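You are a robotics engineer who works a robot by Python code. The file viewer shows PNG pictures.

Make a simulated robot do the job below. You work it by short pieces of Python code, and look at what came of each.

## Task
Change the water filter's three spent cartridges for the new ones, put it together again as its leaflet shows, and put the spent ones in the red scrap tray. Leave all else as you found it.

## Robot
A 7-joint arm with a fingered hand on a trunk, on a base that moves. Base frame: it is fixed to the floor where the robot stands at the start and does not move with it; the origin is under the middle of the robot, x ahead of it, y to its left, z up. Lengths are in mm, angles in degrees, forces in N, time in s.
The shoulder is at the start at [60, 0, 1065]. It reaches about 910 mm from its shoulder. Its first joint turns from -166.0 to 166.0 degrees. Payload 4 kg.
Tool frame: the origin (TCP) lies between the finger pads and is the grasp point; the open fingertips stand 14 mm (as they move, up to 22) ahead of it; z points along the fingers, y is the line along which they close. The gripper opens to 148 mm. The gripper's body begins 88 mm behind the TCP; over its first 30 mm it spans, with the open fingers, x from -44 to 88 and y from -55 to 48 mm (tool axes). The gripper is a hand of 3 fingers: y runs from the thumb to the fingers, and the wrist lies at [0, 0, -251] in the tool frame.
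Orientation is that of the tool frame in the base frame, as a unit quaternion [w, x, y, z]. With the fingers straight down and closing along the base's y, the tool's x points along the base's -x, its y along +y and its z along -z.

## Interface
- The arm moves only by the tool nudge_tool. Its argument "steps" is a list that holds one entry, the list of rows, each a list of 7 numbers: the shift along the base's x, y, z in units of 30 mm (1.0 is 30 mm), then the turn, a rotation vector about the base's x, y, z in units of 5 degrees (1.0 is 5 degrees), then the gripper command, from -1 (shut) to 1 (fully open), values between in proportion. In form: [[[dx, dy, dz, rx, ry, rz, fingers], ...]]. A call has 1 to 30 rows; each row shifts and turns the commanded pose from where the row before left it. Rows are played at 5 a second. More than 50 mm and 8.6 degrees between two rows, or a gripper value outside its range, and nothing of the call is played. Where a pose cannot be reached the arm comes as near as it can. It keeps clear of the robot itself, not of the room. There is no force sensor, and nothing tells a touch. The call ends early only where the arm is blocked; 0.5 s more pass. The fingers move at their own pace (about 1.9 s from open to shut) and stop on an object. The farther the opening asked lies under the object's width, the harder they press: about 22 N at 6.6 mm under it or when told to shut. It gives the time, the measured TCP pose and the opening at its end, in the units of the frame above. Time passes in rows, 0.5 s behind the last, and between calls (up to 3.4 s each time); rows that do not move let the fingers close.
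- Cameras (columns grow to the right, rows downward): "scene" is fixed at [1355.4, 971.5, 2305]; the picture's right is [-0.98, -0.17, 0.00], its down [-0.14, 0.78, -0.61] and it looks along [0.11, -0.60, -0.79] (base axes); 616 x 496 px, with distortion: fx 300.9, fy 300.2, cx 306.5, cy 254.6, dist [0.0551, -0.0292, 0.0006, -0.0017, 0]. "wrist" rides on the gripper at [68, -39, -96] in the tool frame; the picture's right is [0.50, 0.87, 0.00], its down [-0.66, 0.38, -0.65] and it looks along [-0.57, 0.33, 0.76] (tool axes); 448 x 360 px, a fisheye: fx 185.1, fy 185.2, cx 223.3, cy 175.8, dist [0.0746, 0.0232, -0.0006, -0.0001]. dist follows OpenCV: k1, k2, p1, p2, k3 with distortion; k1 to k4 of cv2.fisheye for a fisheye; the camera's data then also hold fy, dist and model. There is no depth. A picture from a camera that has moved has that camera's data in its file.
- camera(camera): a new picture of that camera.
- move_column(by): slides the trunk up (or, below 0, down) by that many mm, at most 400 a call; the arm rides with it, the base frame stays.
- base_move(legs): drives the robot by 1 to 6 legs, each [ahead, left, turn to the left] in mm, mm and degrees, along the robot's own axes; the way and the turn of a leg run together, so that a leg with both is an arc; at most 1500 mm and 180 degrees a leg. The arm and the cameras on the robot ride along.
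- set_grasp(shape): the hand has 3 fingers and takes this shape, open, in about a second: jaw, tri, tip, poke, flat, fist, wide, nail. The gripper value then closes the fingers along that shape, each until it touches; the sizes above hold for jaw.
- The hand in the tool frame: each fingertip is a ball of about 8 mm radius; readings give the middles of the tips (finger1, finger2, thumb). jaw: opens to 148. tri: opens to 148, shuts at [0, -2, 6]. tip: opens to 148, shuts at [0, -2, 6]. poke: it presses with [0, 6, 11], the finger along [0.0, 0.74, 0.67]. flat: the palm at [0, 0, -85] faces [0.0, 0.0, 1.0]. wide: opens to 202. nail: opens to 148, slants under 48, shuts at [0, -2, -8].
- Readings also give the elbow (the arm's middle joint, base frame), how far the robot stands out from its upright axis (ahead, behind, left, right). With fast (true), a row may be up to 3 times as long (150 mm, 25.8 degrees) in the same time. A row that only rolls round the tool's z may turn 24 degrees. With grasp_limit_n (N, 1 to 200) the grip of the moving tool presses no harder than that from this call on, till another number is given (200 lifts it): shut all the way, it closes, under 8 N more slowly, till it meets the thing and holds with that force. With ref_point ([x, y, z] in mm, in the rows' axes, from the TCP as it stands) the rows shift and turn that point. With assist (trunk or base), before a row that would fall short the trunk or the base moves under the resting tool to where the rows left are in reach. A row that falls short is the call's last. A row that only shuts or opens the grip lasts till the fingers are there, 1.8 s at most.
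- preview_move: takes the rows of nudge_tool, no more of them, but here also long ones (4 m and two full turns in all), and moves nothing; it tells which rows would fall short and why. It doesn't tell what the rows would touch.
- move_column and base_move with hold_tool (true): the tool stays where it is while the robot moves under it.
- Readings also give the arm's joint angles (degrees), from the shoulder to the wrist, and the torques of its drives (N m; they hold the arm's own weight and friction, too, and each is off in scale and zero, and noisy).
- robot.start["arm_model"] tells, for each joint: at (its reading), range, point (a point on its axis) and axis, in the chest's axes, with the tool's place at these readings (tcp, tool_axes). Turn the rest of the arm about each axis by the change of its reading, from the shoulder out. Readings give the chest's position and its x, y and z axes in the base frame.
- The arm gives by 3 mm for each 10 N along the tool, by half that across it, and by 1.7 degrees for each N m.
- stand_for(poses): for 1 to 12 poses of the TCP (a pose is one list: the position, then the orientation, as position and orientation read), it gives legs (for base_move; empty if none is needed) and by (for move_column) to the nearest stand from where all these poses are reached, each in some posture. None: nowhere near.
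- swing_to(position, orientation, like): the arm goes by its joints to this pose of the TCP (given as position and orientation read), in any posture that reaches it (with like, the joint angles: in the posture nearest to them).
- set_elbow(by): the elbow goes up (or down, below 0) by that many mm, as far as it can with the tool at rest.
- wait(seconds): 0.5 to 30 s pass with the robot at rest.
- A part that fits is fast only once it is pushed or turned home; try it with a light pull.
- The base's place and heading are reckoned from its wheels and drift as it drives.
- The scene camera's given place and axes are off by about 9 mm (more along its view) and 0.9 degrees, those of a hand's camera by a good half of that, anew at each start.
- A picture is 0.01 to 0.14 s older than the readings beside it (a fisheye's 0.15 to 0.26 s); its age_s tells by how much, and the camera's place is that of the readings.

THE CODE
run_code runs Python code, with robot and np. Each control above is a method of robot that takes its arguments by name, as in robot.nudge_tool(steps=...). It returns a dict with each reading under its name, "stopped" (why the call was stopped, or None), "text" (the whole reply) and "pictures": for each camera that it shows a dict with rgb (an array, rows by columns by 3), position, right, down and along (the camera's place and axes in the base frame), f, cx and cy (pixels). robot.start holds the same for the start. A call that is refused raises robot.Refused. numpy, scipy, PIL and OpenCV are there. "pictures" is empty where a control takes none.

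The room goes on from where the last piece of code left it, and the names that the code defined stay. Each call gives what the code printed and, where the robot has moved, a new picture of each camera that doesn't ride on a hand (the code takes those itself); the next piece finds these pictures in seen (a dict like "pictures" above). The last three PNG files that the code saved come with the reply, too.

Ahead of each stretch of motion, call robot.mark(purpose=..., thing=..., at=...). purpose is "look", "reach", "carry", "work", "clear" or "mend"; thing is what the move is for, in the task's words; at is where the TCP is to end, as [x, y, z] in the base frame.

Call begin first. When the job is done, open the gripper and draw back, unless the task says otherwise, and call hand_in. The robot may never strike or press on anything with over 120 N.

Request:
begin()

```text
The code runs in /workdir/runs/start0.
time: 0.0
position: [324.1, -187.8, 1045.9]
orientation: [0.001, 0.0, 1.0, 0.0]
finger_gap: 147.9
shape: jaw
fingertips: [[70.8, 40.7, 6.4], [-71.4, 41.2, 6.5], [0.2, -81.8, 5.4]]
joint angles: [37.1, -3.2, 1.7, 118.7, 0.1, 64.5, -125.5]
joint torques: [-0.26, -6.49, -0.11, -5.79, -0.04, 0.02, -0.05]
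elbow: [75.4, -9.1, 1403.7]
trunk travel left (down, up): [-500.0, 90.0]
robot x, y, heading: [1.6, -1.0, 0.1]
stands out: [408.0, 285.0, 325.0, 279.0]
chest position: [0.8, -0.3, 1065.2]
chest axes: [[1.0, 0.0, 0.0], [0.0, 1.0, 0.0], [0.0, 0.0, 1.0]]
at 0 s; pictures: scene
```

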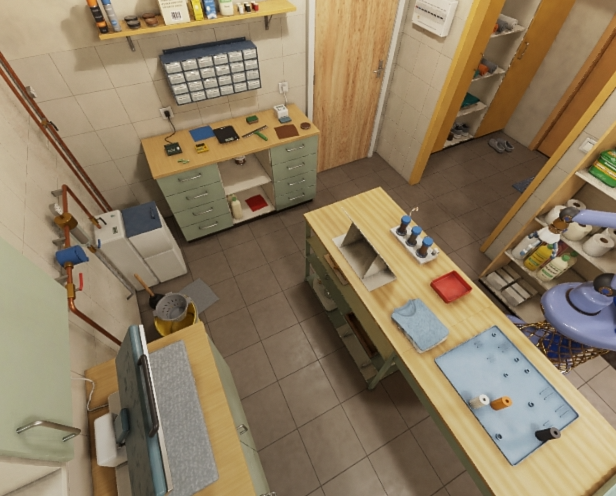

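```python
from PIL import Image
import cv2, json
print({k:v for k,v in robot.start.items() if k not in('pictures','text')})
print(robot.start['pictures'].keys())
s=robot.camera(camera='scene')
p=s['pictures']['scene']
print({k:v for k,v in p.items() if k!='rgb'})
im=Image.fromarray(p['rgb'])
im.crop((300,160,616,496)).resize((316*4,336*4),Image.LANCZOS).save('s0.png')
w=robot.camera(camera='wrist')
q=w['pictures']['wrist']
print({k:v for k,v in q.items() if k!='rgb'})
Image.fromarray(q['rgb']).resize((448*3,360*3),Image.LANCZOS).save('w0.png')
```

```text
{'stopped': None, 'time': 0.0, 'position': [324.1, -187.8, 1045.9], 'orientation': [0.001, 0.0, 1.0, 0.0], 'finger_gap': 147.9, 'shape': 'jaw', 'fingertips': [[70.8, 40.7, 6.4], [-71.4, 41.2, 6.5], [0.2, -81.8, 5.4]], 'joint angles': [37.1, -3.2, 1.7, 118.7, 0.1, 64.5, -125.5], 'joint torques': [-0.26, -6.49, -0.11, -5.79, -0.04, 0.02, -0.05], 'elbow': [75.4, -9.1, 1403.7], 'trunk travel left (down, up)': [-500.0, 90.0], 'robot x, y, heading': [1.6, -1.0, 0.1], 'stands out': [408.0, 285.0, 325.0, 279.0], 'chest position': [0.8, -0.3, 1065.2], 'chest axes': [[1.0, 0.0, 0.0], [0.0, 1.0, 0.0], [0.0, 0.0, 1.0]], 'arm_model': {'at': [37.13, -3.2, 1.67, 118.72, 0.1, 64.48, -125.5], 'range': [[-164.0, 164.0], [-84.0, 118.0], [-147.0, 147.0], [2.0, 147.0], [-164.0, 164.0], [-115.0, 115.0], [-172.0, 172.0]], 'point': [[60.0, 0.0, -161.7], [60.0, 0.0, 0.2], [55.5, 3.4, 101.0], [74.7, -9.8, 338.3], [163.6, -73.2, 326.7], [325.2, -188.4, 231.9], [325.2, -188.4, 161.9]], 'axis': [[0.0, 0.0, -1.0], [0.6036, 0.7973, 0.0], [-0.0445, 0.0337, 0.9984], [0.5801, 0.8146, -0.0016], [0.7347, -0.5241, -0.4308], [0.5807, 0.8141, -0.0001], [0.0, -0.0001, -1.0]], 'slides': [False, False, False, False, False, False, False], 'tcp': [325.1, -188.4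, -18.7], 'tool_axes': [[-1.0, -0.0001, 0.0], [-0.0001, 1.0, -0.0001], [0.0, -0.0001, -1.0]]}}
dict_keys(['scene', 'wrist'])
{'position': array([1355.4,  971.5, 2305. ]), 'right': array([-0.9849, -0.1732,  0.    ]), 'down': array([-0.1375,  0.782 , -0.6079]), 'along': array([ 0.1053, -0.5987, -0.794 ]), 'f': 300.9, 'cx': 306.5, 'cy': 254.6, 'fy': 300.2, 'dist': array([ 0.0551, -0.0292,  0.0006, -0.0017,  0.    ]), 'model': 'radial', 'age_s': 0.052}
{'position': array([ 258.4, -227.1, 1142.2]), 'right': array([-5.001e-01,  8.659e-01,  2.000e-04]), 'down': array([0.6551, 0.3781, 0.6542]), 'along': array([ 0.5663,  0.3274, -0.7564]), 'f': 185.1, 'cx': 223.3, 'cy': 175.8, 'fy': 185.2, 'dist': array([ 0.0746,  0.0232, -0.0006, -0.0001]), 'model': 'fisheye', 'age_s': 0.184}
at 0 s; pictures: s0.png, w0.png
```

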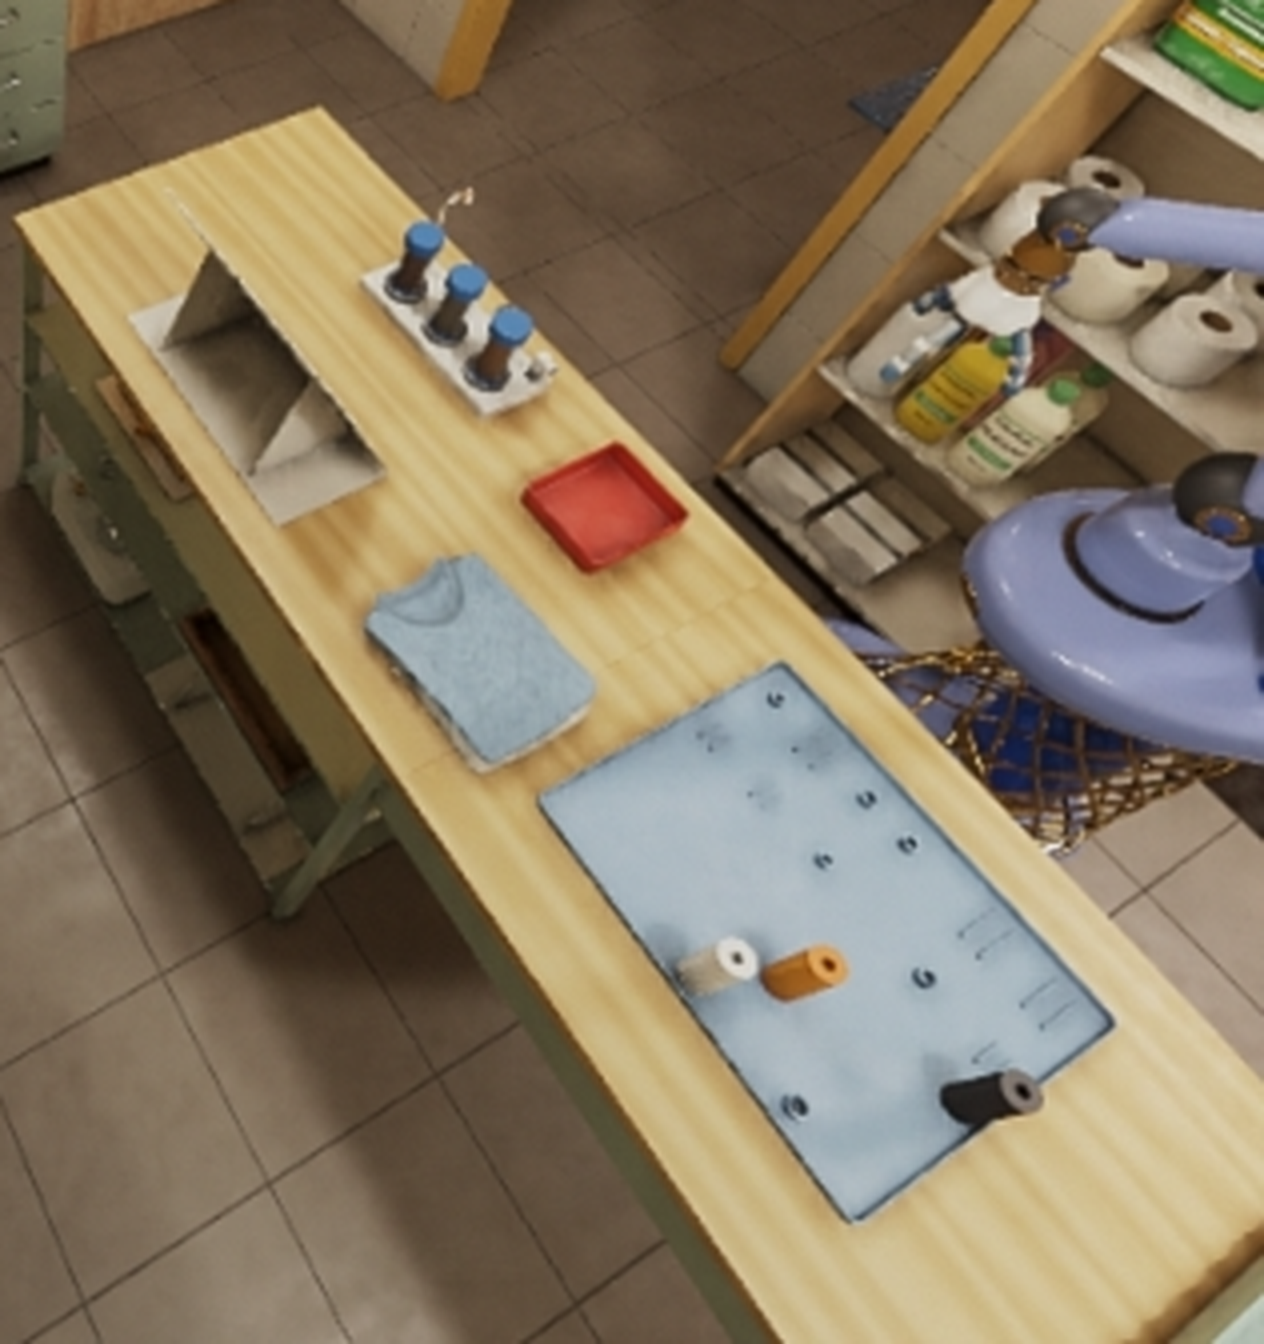

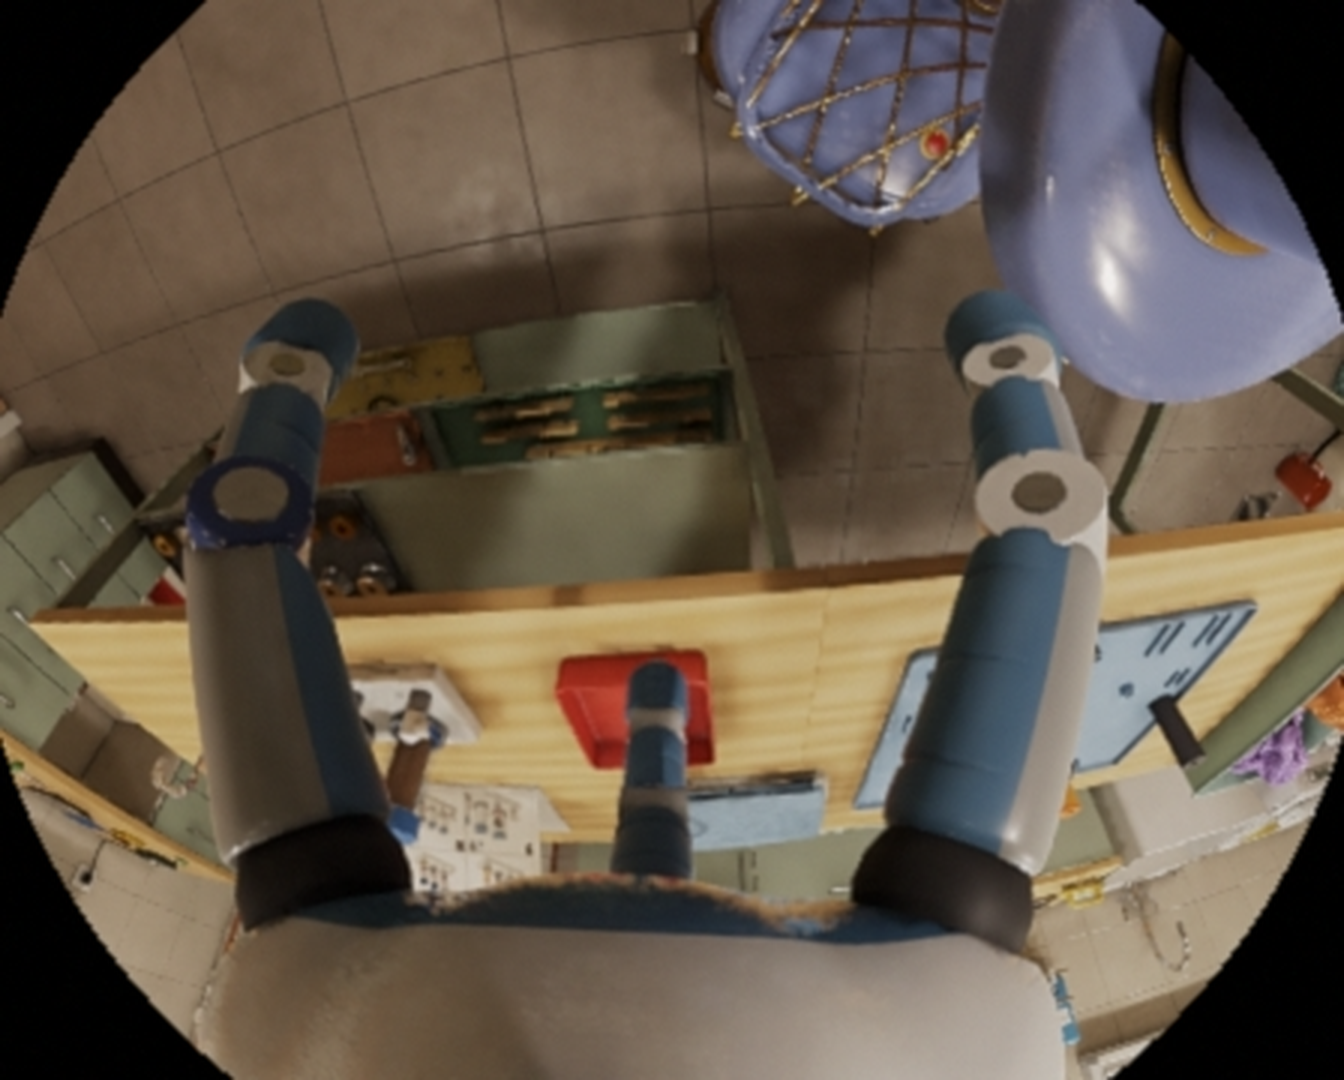

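```python
from scipy.spatial.transform import Rotation as Rot
def camR(p): 
    return np.array([p['right'],p['down'],p['along']],float)
def Kof(p): return np.array([[p['f'],0,p['cx']],[0,p['fy'],p['cy']],[0,0,1.]])
def ray(p,u,v):
    pt=np.array([[[u,v]]],float)
    if p['model']=='fisheye':
        x=(u-p['cx'])/p['f']; y=(v-p['cy'])/p['fy']; rd=np.hypot(x,y); k=p['dist']
        th=rd
        for _ in range(30):
            f=th*(1+k[0]*th**2+k[1]*th**4+k[2]*th**6+k[3]*th**8)-rd
            df=1+3*k[0]*th**2+5*k[1]*th**4+7*k[2]*th**6+9*k[3]*th**8
            th-=f/df
        d=np.array([np.sin(th)*x/max(rd,1e-9),np.sin(th)*y/max(rd,1e-9),np.cos(th)])
    else:
        n=cv2.undistortPoints(pt,Kof(p),np.array(p['dist'],float))[0,0]
        d=np.array([n[0],n[1],1.]); d/=np.linalg.norm(d)
    d=camR(p).T@d
    return np.array(p['position'],float),d/np.linalg.norm(d)
def proj(p,X):
    X=np.atleast_2d(np.array(X,float)); c=(X-np.array(p['position']))@camR(p).T
    if p['model']=='fisheye':
        r=np.hypot(c[:,0],c[:,1]); th=np.arctan2(r,c[:,2]); k=p['dist']
        rd=th*(1+k[0]*th**2+k[1]*th**4+k[2]*th**6+k[3]*th**8)
        r=np.maximum(r,1e-9)
        return np.c_[p['cx']+p['f']*rd*c[:,0]/r,p['cy']+p['fy']*rd*c[:,1]/r]
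    o,_=cv2.projectPoints(c.reshape(-1,1,3),np.zeros(3),np.zeros(3),Kof(p),np.array(p['dist'],float))
    return o[:,0]
def onz(p,u,v,z):
    o,d=ray(p,u,v); return o+d*(z-o[2])/d[2]
def tri(obs):
    A=np.zeros((3,3));b=np.zeros(3);rs=[ray(*o) for o in obs]
    for o,d in rs:
        M=np.eye(3)-np.outer(d,d);A+=M;b+=M@o
    X=np.linalg.solve(A,b)
    return X.round(1),[round(float(np.linalg.norm(np.cross(X-o,d))),1) for o,d in rs]
S0=p;W0=q
sc=lambda x,y:(300+(x+.5)/4-.5,160+(y+.5)/4-.5)
wc=lambda x,y:((x+.5)/3-.5,(y+.5)/3-.5)
print('mat near left',tri([(S0,*sc(1115,1022)),(W0,*wc(1256,602))]))
print('mat near right',tri([(S0,*sc(782,660)),(W0,*wc(912,650))]))
print('mat far right',tri([(S0,*sc(538,800)),(W0,*wc(857,808))]))
print('bench corner',tri([(S0,*sc(322,106)),(W0,*wc(30,622))]))
print('tray near left',tri([(S0,*sc(688,516)),(W0,*wc(706,651))]))
print('tray near right',tri([(S0,*sc(615,443)),(W0,*wc(558,660))]))
print('black top',tri([(S0,*sc(1021,1090)),(W0,*wc(1194,757))]))
print('cap near',tri([(S0,*sc(511,323)),(W0,*wc(402,838))]))
```

```text
mat near left (array([246.5, 521.4, 849.5]), [9.3, 9.3])
mat near right (array([507.2, 157.9, 848. ]), [16.1, 16.1])
mat far right (array([827.1, 400.7, 848.7]), [17.3, 17.3])
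bench corner (array([1128.8, -827.9,  835.6]), [21.6, 21.6])
tray near left (array([595.8, -23.9, 858.3]), [24.0, 24.0])
tray near right (array([ 682.9, -128.4,  855.3]), [25.4, 25.4])
black top (array([420.5, 628.3, 932.2]), [10.3, 10.3])
cap near (array([ 874.2, -203.4,  995.8]), [23.1, 23.1])
at 0 s; pictures: none, as the robot has not moved
```

```python
def crop(p,box,s,name,rot=False):
    im=Image.fromarray(p['rgb']).crop(box)
    im=im.resize((im.width*s,im.height*s),Image.BICUBIC)
    if rot: im=im.rotate(180)
    im.save(name)
crop(S0,(380,195,480,310),10,'a.png')
crop(S0,(425,315,590,475),7,'b.png')
def rect(p,center_dir,up,fov,size,name=None,src=None):
    # virtual pinhole view from same centre
    a=np.array(center_dir,float);a/=np.linalg.norm(a)
    r=np.cross(a,up);r/=np.linalg.norm(r);dn=np.cross(a,r)
    W,H=size;f=W/2/np.tan(np.radians(fov/2))
    uu,vv=np.meshgrid(np.arange(W)-W/2+.5,np.arange(H)-H/2+.5)
    D=a[None,None]+uu[...,None]/f*r+vv[...,None]/f*dn
    uv=proj(p,np.array(p['position'])+D.reshape(-1,3)*1000).reshape(H,W,2).astype(np.float32)
    out=cv2.remap(p['rgb'] if src is None else src,uv[...,0],uv[...,1],cv2.INTER_CUBIC)
    if name: Image.fromarray(out).save(name)
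    return dict(rgb=out,position=np.array(p['position']),right=r,down=dn,along=a,f=f,fy=f,cx=W/2-.5,cy=H/2-.5,dist=np.zeros(5),model='radial')
rect(W0,np.array([1000,-200,950])-W0['position'],[0,0,1],50,(1100,900),'c.png');
```

```text
at 0 s; pictures: a.png, b.png, c.png
```

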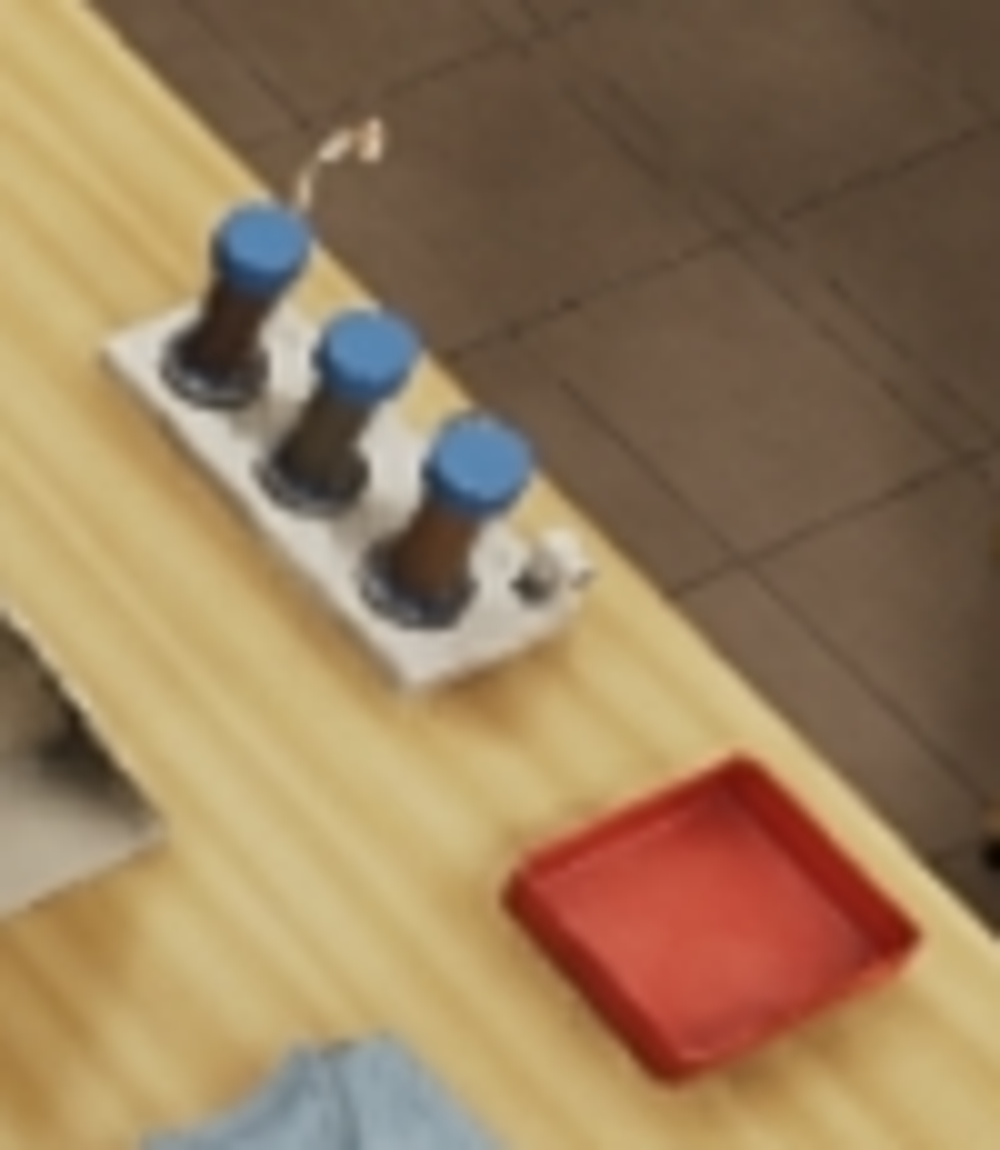

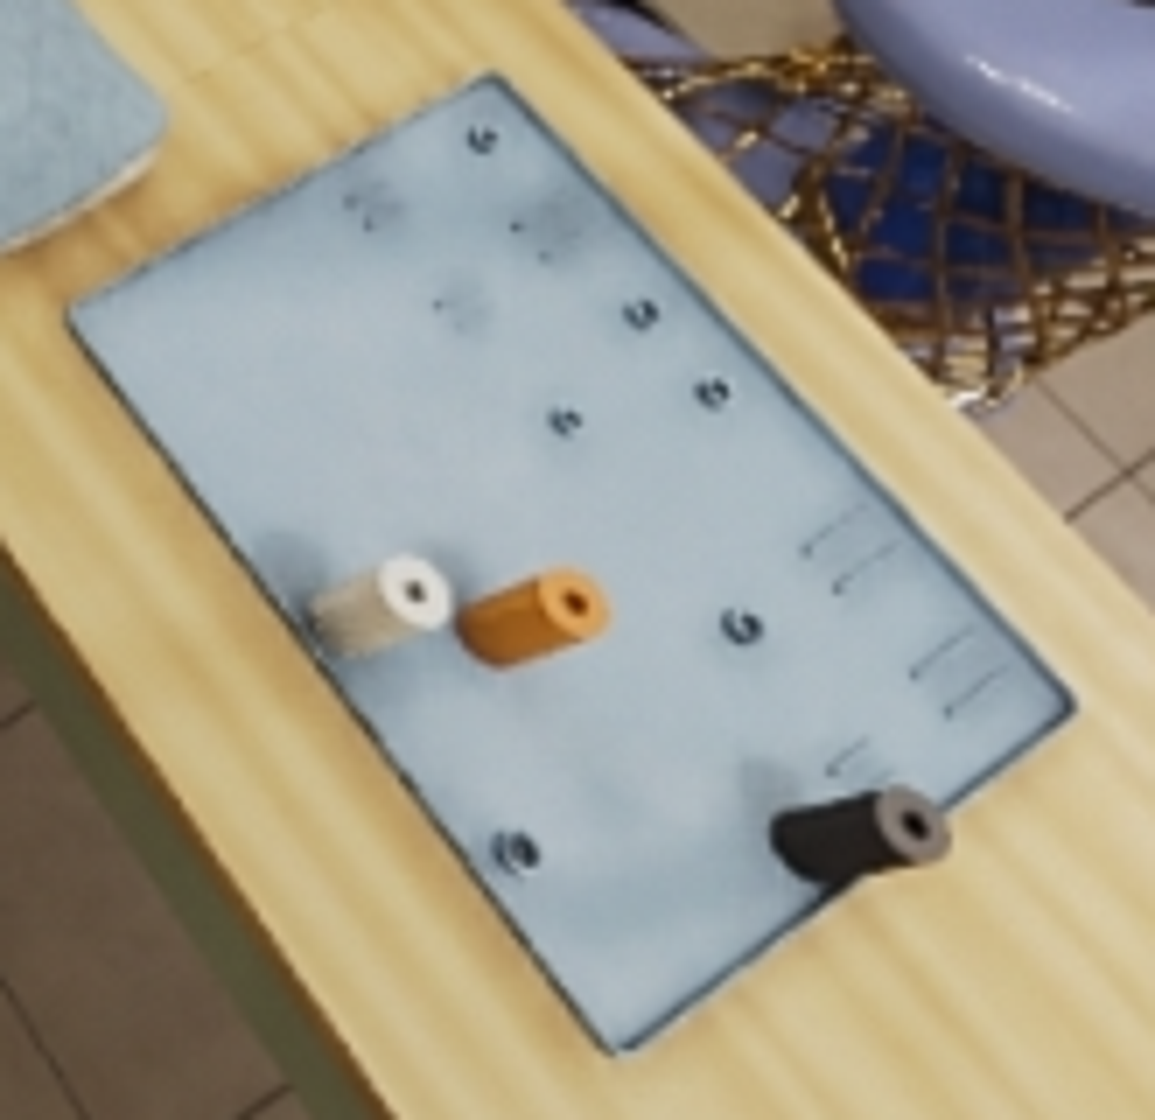

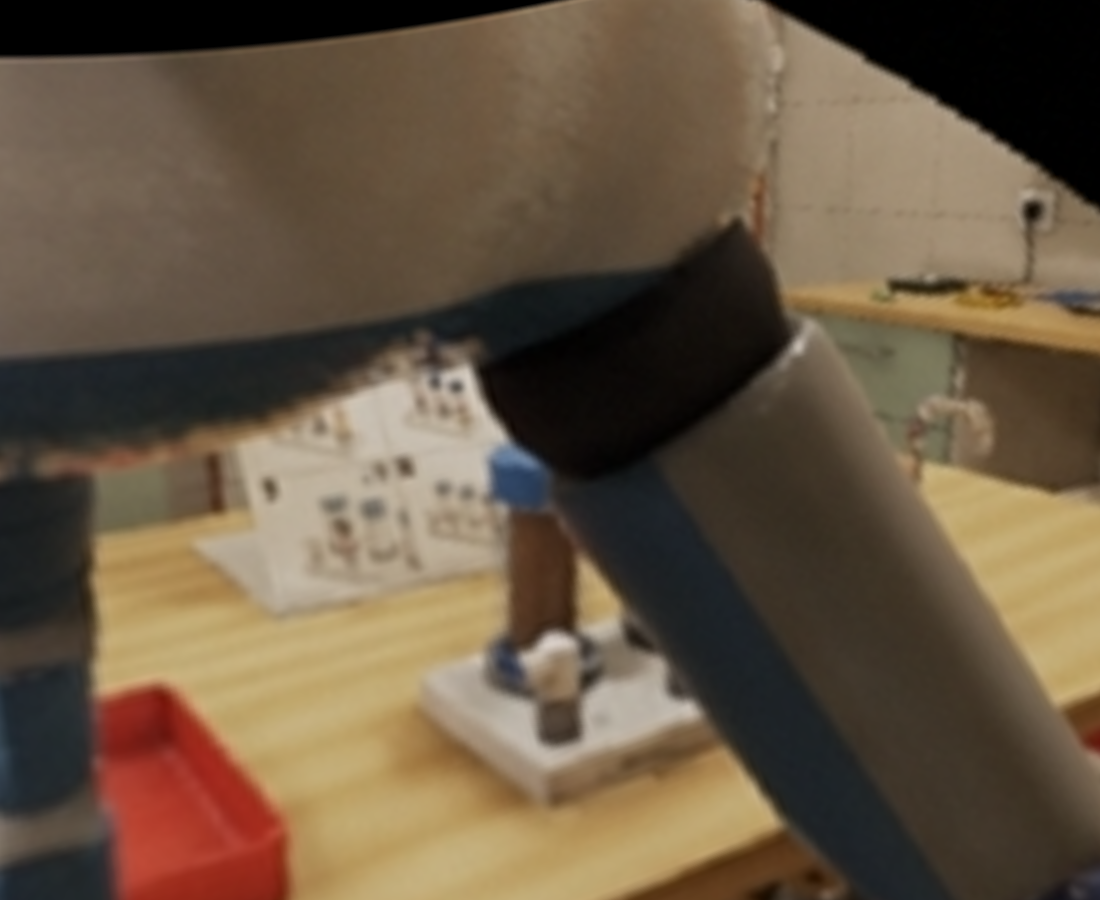

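```python
from scipy.optimize import least_squares
pairs=[(sc(1115,1022),wc(1256,602)),(sc(782,660),wc(912,650)),(sc(538,800),wc(857,808)),(sc(322,106),wc(30,622)),(sc(688,516),wc(706,651)),(sc(615,443),wc(558,660)),(sc(1021,1090),wc(1194,757))]
def adj(p,rv,dp):
    R=Rot.from_rotvec(np.radians(rv)).as_matrix(); q=dict(p)
    for k in('right','down','along'): q[k]=R@np.array(p[k])
    q['position']=np.array(p['position'])+dp
    return q
X0=np.array([tri([(S0,*a),(W0,*b)])[0] for a,b in pairs])
def res(x):
    S=adj(S0,x[:3],x[3:6]);W=adj(W0,x[6:9],x[9:12]);X=x[12:].reshape(-1,3)
    r=[(proj(S,X)-np.array([a for a,b in pairs])).ravel()/.7,(proj(W,X)-np.array([b for a,b in pairs])).ravel()/.7,x[:3]/.6,x[3:6]/7,x[6:9]/.35,x[9:12]/3.5,(X[1:3,2]-X[0,2])/1,[(X[3,2]-X[0,2]+4)/2],[X[4,2]-X[5,2]]]
    return np.concatenate(r)
o=least_squares(res,np.r_[np.zeros(12),X0.ravel()]);print(o.x[:12].round(2),o.cost);print(o.x[12:].reshape(-1,3).round())
Sx=o.x[:6];S=adj(S0,Sx[:3],Sx[3:6])
zb=845
for n,uv,z in [('bench far corner',sc(16,217),zb),('bench near corner',sc(322,106),zb),('near edge',sc(1264,1090),zb),('near edge',sc(762,555),zb),('far edge',sc(780,1340),zb),('shelf foot',sc(716,475),0),('shelf foot',sc(850,625),0),('door',sc(730,368),0),
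 ('leaflet base',sc(385,468),zb),('leaflet base',sc(281,523),zb),('leaflet base',sc(128,318),zb),('cap1',sc(511,323),1000),('cap2',sc(467,279),1000),('cap3',sc(425,237),1000),('white',sc(736,958),935),('orange',sc(828,964),935),('black',sc(1021,1090),935)]:
    print(n,onz(S,*uv,z).round())
```

```text
[ 0.98  0.24 -0.67 -1.64  3.52 -2.11 -0.25  0.07 -0.03  0.41 -0.88  0.53] 4.824310742644339
[[ 239.  560.  836.]
 [ 505.  185.  836.]
 [ 826.  424.  837.]
 [1099. -796.  832.]
 [ 590.   -2.  844.]
 [ 673. -111.  844.]
 [ 419.  664.  925.]]
bench far corner [1599. -419.  845.]
bench near corner [1101. -780.  845.]
near edge [110. 608. 845.]
near edge [505.  41. 845.]
far edge [651. 899. 845.]
shelf foot [  72. -693.    0.]
shelf foot [-130. -363.    0.]
door [  -11. -1009.     0.]
leaflet base [998. -16. 845.]
leaflet base [1140.   99.  845.]
leaflet base [1390. -232.  845.]
cap1 [ 862. -180. 1000.]
cap2 [ 917. -253. 1000.]
cap3 [ 974. -327. 1000.]
white [676. 590. 935.]
orange [585. 580. 935.]
black [426. 666. 935.]
at 0 s; pictures: none, as the robot has not moved
```

```python
def topview(p,z,xr,yr,mmpp,name,frame=None,grid=100):
    # plan view, in frame (n up, t left)
    from PIL import ImageDraw
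    ns=np.arange(xr[1],xr[0],-mmpp);ts=np.arange(yr[1],yr[0],-mmpp)
    T,N=np.meshgrid(ts,ns)
    P=np.stack([N,T,np.full_like(N,z,dtype=float)],-1).reshape(-1,3).astype(float)
    if frame is not None: P=P@frame.T
    uv=proj(p,P).reshape(len(ns),len(ts),2).astype(np.float32)
    im=Image.fromarray(cv2.remap(p['rgb'],uv[...,0],uv[...,1],cv2.INTER_CUBIC));d=ImageDraw.Draw(im)
    if grid:
        for n in np.arange(np.ceil(xr[0]/grid)*grid,xr[1],grid):
            y=(xr[1]-n)/mmpp;d.line([(0,y),(12,y)],fill='yellow');d.text((14,y-5),str(int(n)),fill='yellow')
            for t in np.arange(np.ceil(yr[0]/grid)*grid,yr[1],grid):
                x=(yr[1]-t)/mmpp;d.line([(x-3,y),(x+3,y)],fill='cyan');d.line([(x,y-3),(x,y+3)],fill='cyan')
        for t in np.arange(np.ceil(yr[0]/grid)*grid,yr[1],grid):
            x=(yr[1]-t)/mmpp;d.text((x-10,2),str(int(t)),fill='yellow')
    if name: im.save(name)
    return im
B=Rot.from_euler('z',35.5,degrees=True).as_matrix()
W=adj(W0,o.x[6:9],o.x[9:12])
topview(S,840,(-500,1150),(-1400,700),1.6,'a.png',B)
topview(W,0,(-700,900),(-1400,700),1.6,'b.png',B)
topview(S,0,(-900,900),(-1400,700),1.6,'c.png',B);
```

```text
at 0 s; pictures: a.png, b.png, c.png
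```

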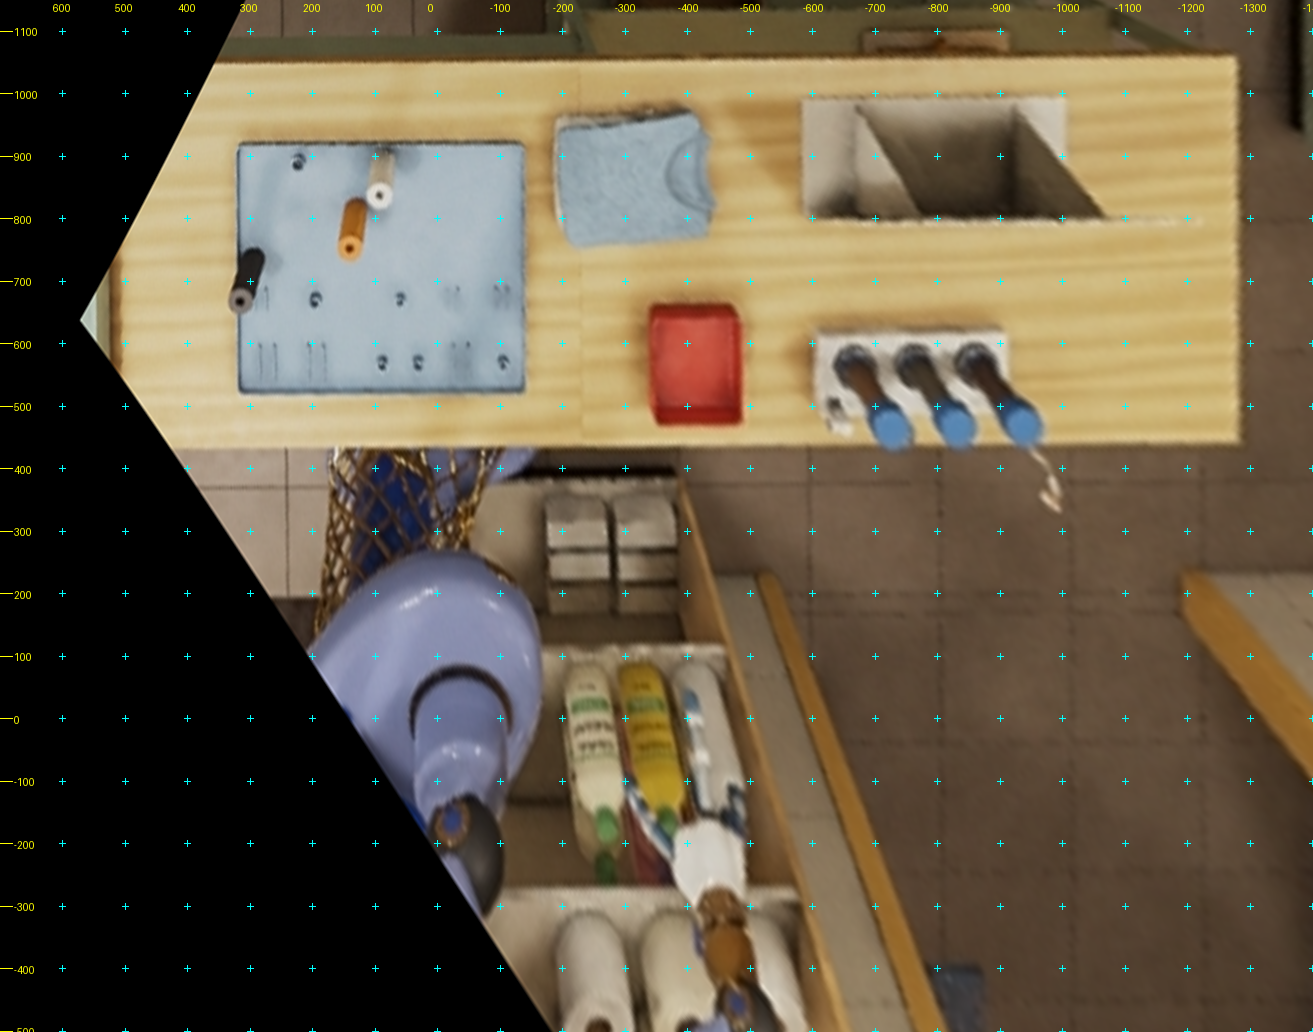

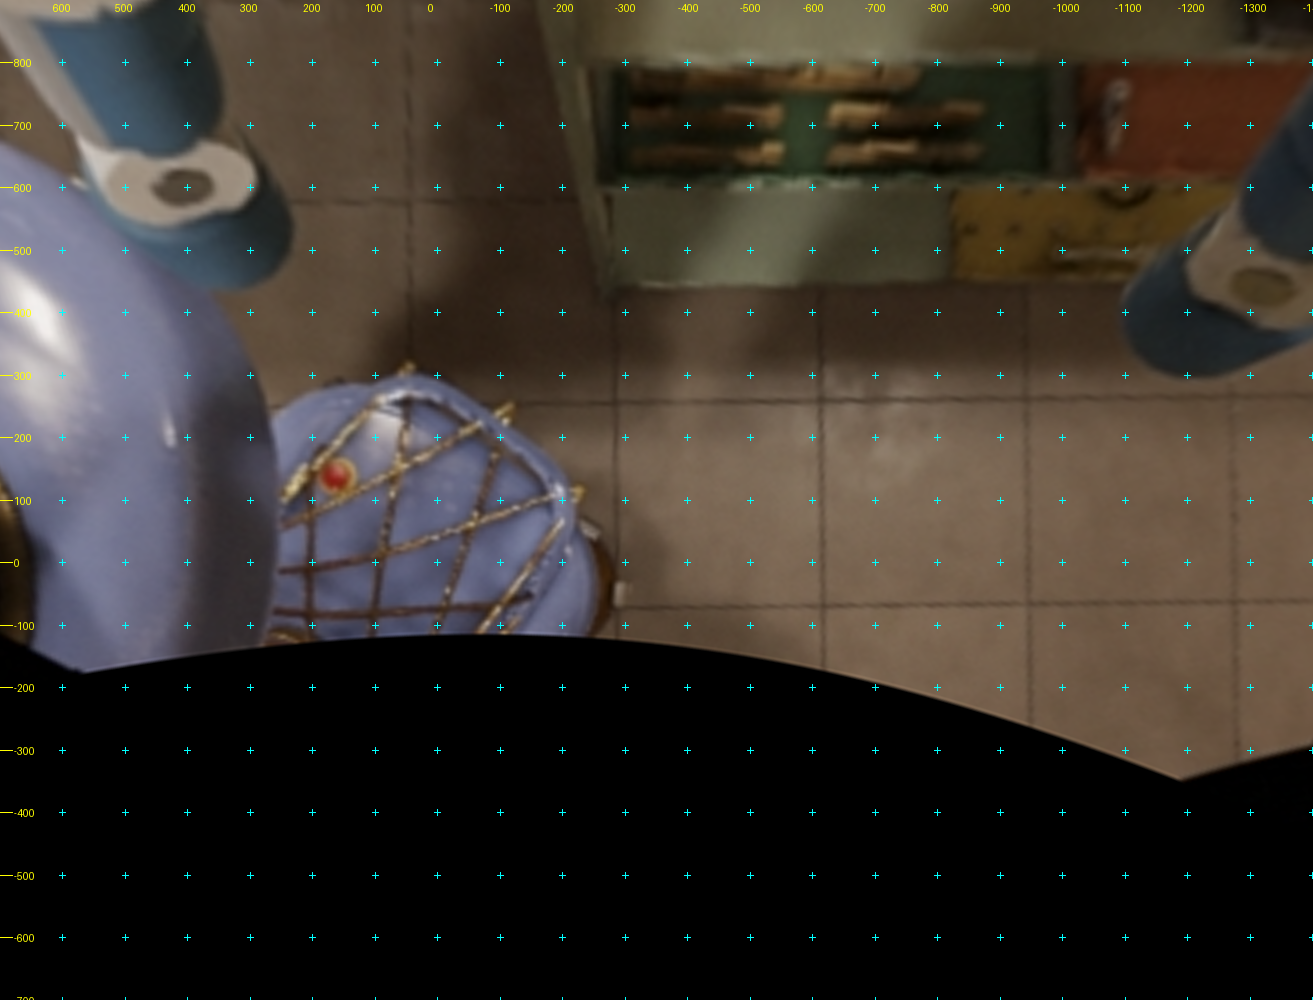

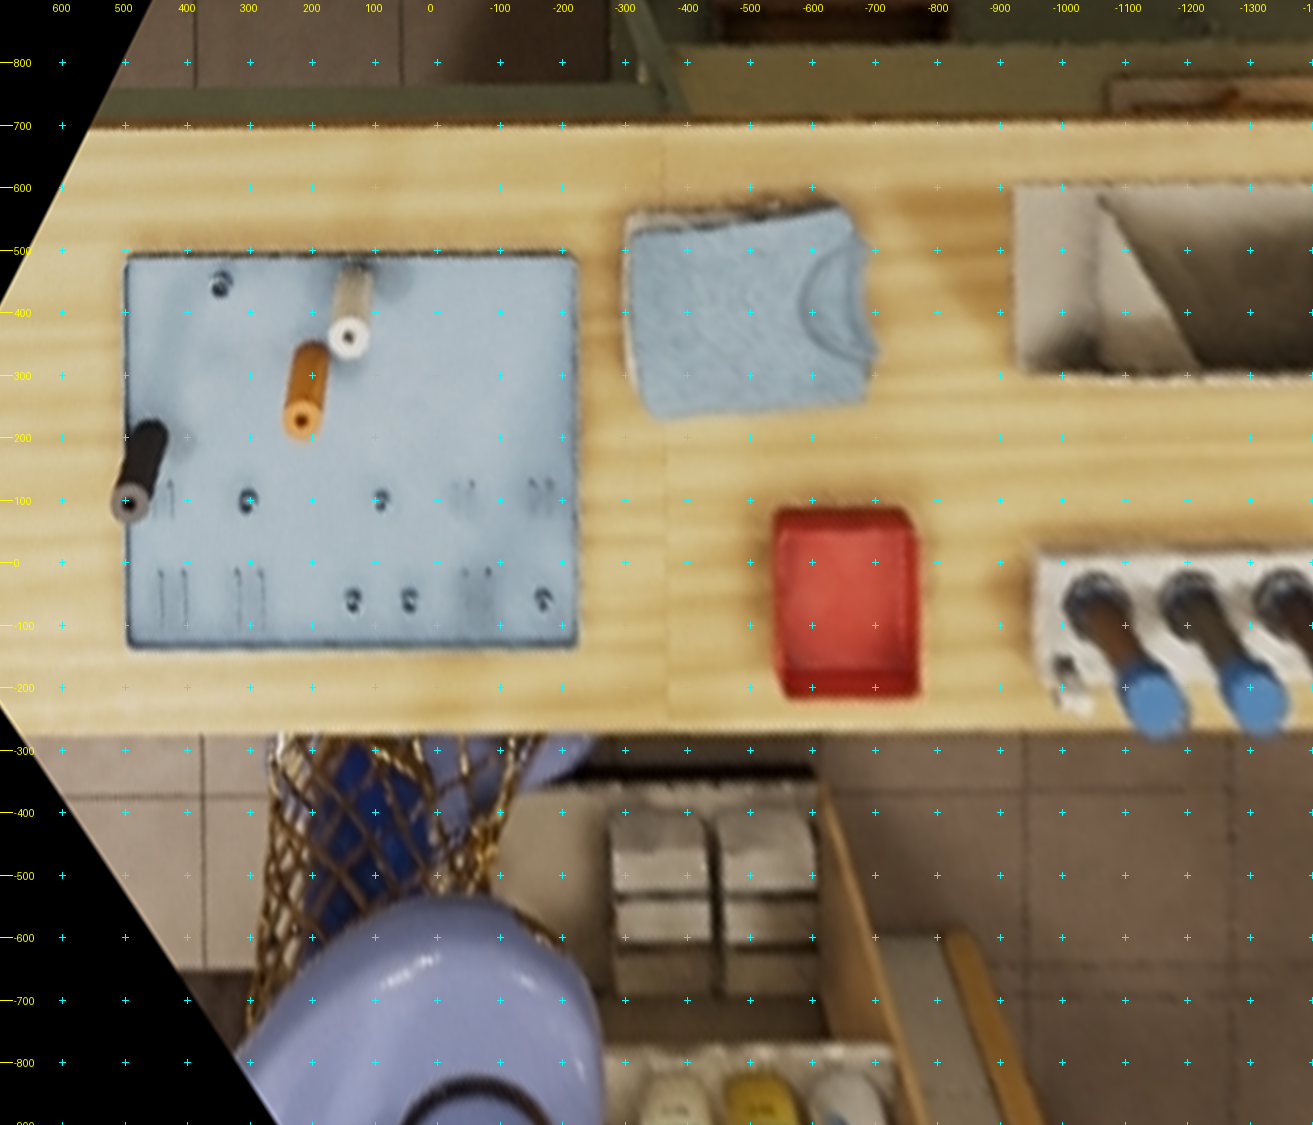

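```python
def b2w(n,t,z): return B@np.array([n,t,z],float)
def w2b(X): return B.T@np.array(X,float)
keys=['time','position','orientation','finger_gap','joint angles','elbow','trunk travel left (down, up)','robot x, y, heading','stands out','chest position','stopped']
LAST=None
def show(r,full=False):
    global LAST
    LAST=r
    print('t',r['time'],'pos(b)',w2b(r['position']).round(1),'gap',r['finger_gap'],'J',r['joint angles'],'stop',r['stopped'])
    if full: print(r['text'])
robot.mark(purpose='reach',thing='water filter and its leaflet',at=list(b2w(404,-810,1136)))
r=robot.move_column(by=90);show(r)
r=robot.base_move(legs=[[50,10,35.5],[20,-610,0]]);show(r,True)
W1=robot.camera(camera='wrist')['pictures']['wrist']
def wshow(p,name,s=3): Image.fromarray(p['rgb']).resize((448*s,360*s),Image.BICUBIC).rotate(180).save(name)
wshow(W1,'a.png')
```

```text
t 1.7 pos(b) [ 155.8 -342.2 1135.7] gap 147.9 J [37.3, -3.3, 1.9, 118.6, 0.1, 64.7, -125.5] stop None
t 7.3 pos(b) [ 387.6 -795.7 1136.1] gap 147.9 J [37.3, -3.3, 1.8, 118.5, 0.1, 64.7, -125.5] stop None
time: 7.3
position: [777.6, -422.7, 1136.1]
orientation: [0.001, -0.301, 0.954, -0.001]
finger_gap: 147.9
shape: jaw
fingertips: [[70.8, 40.7, 6.4], [-71.4, 41.2, 6.5], [0.2, -81.8, 5.4]]
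joint angles: [37.3, -3.3, 1.8, 118.5, 0.1, 64.7, -125.5]
joint torques: [-0.2, -6.7, -0.06, -5.66, -0.12, -0.08, 0.0]
elbow: [469.9, -420.7, 1492.7]
trunk travel left (down, up): [-589.0, 1.0]
robot x, y, heading: [405.0, -456.3, 34.9]
stands out: [408.0, 331.0, 326.0, 299.0]
chest position: [403.5, -456.1, 1154.2]
chest axes: [[0.8195, 0.5731, 0.0002], [-0.5731, 0.8195, -0.0004], [-0.0004, 0.0002, 1.0]]
at 7 s; pictures: scene, a.png
```

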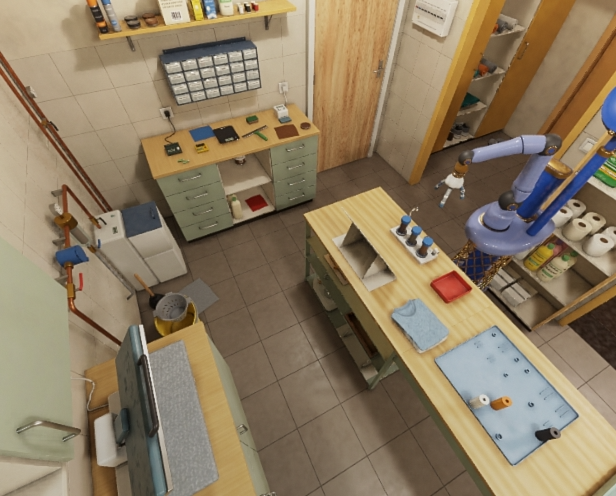

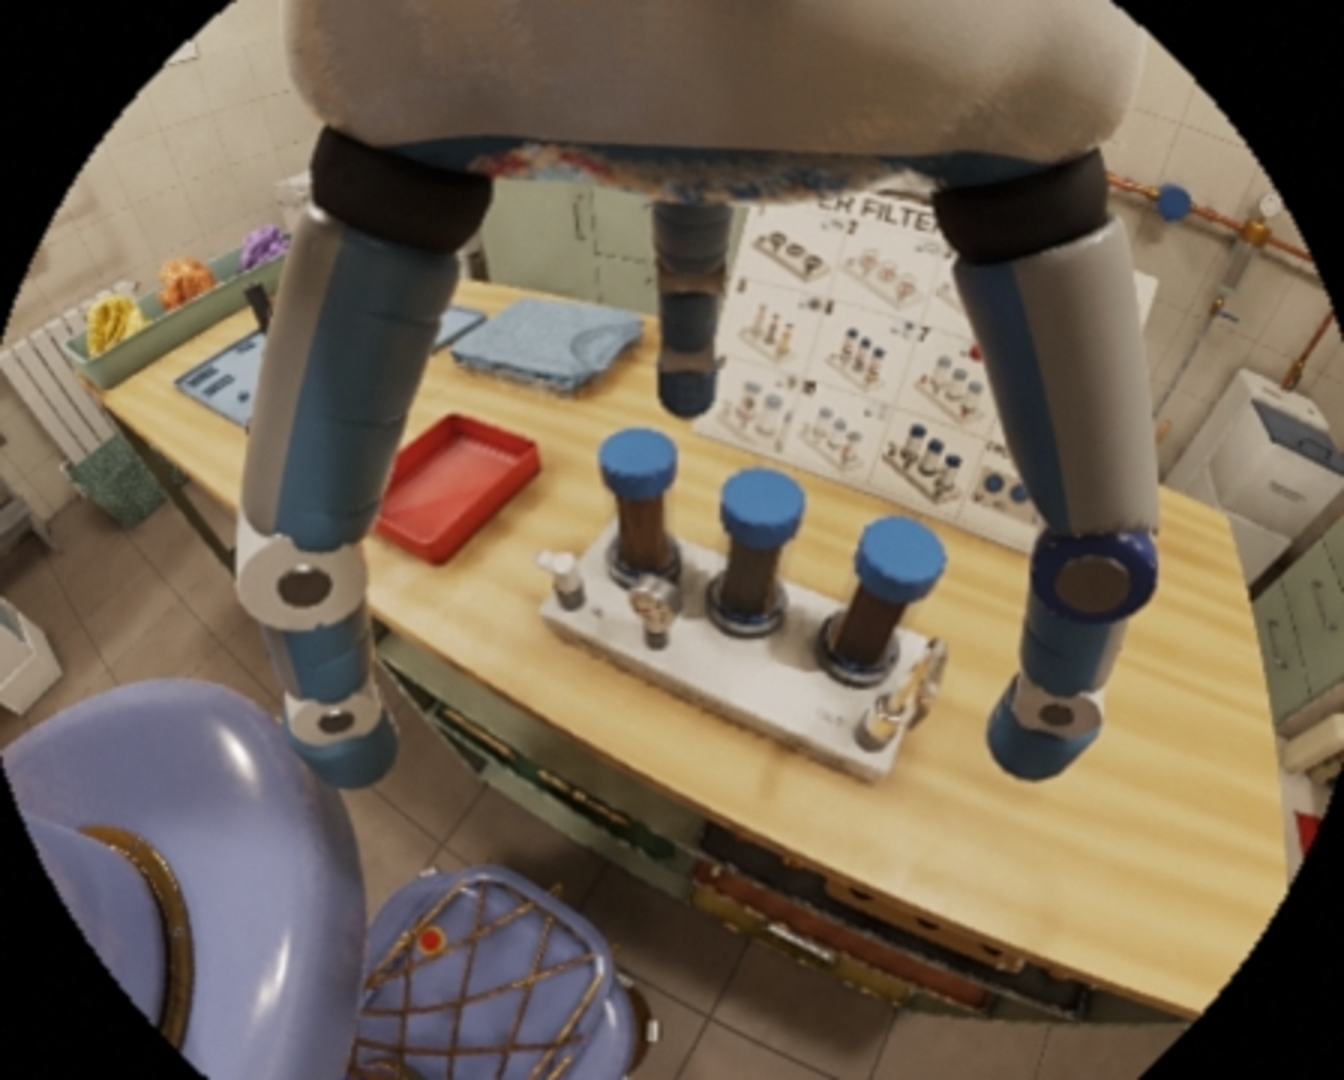

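```python
from scipy.spatial.transform import Slerp
R0=np.diag([-1.,1,-1])
def Rt(az,tilt=0,roll=0):
    return B@Rot.from_euler('ZYZ',[az,-tilt,-30+roll],degrees=True).as_matrix()@R0
def q2R(q): return Rot.from_quat([q[1],q[2],q[3],q[0]]).as_matrix()
def R2q(R):
    q=Rot.from_matrix(R).as_quat();return [q[3],q[0],q[1],q[2]]
CAMP=np.array([68,-39,-96.])
Rl=q2R(LAST['orientation']);CAMR=camR(W1)@Rl;CAMP=Rl.T@(W1['position']-np.array(LAST['position']));print(CAMR,CAMP)
def vcam(P,R):
    q=dict(W1);q['position']=P+R@CAMP;M=CAMR@R.T;q['right'],q['down'],q['along']=M;return q
from PIL import ImageDraw
lf=[b2w(803,-590,845),b2w(803,-1000,845),b2w(971,-1000,1124),b2w(971,-590,1124)]
print(proj(W1,lf), [(448*3-3*a,360*3-3*b) for a,b in proj(W1,lf)])
im=Image.fromarray(W1['rgb']).resize((448*3,360*3));d=ImageDraw.Draw(im)
for col,(n,z,tl) in zip(['red','lime','yellow'],[(600,1150,45),(640,1130,50),(620,1130,55)]):
    R=Rt(0,tl);P=b2w(n,-795,z)-R@CAMP;v=vcam(P,R)
    pts=np.concatenate([np.linspace(lf[i],lf[(i+1)%4],10) for i in range(4)])
    d.line([tuple(x) for x in proj(v,pts)*3],fill=col,width=3)
im.rotate(180).save('a.png')
V1=rect(W1,b2w(560,-750,900)-W1['position'],[0,0,1],70,(1300,1000),'b.png')
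```

```text
[[ 0.49842688  0.86691904 -0.00242489]
 [-0.65658659  0.37577647 -0.65398825]
 [-0.56598735  0.32758588  0.75652002]] [ 66.68083108 -40.85414547 -95.38493363]
[[216.86226974 220.00773241]
 [101.58509283 177.11495279]
 [ 64.12859906 278.13089759]
 [191.70086141 310.64024078]] [(np.float64(693.4131907687381), np.float64(419.9768027807743)), (np.float64(1039.2447215013617), np.float64(548.6551416267002)), (np.float64(1151.6142028210465), np.float64(245.60730721563857)), (np.float64(768.8974157688759), np.float64(148.0792776644339))]
at 7 s; pictures: a.png, b.png
```

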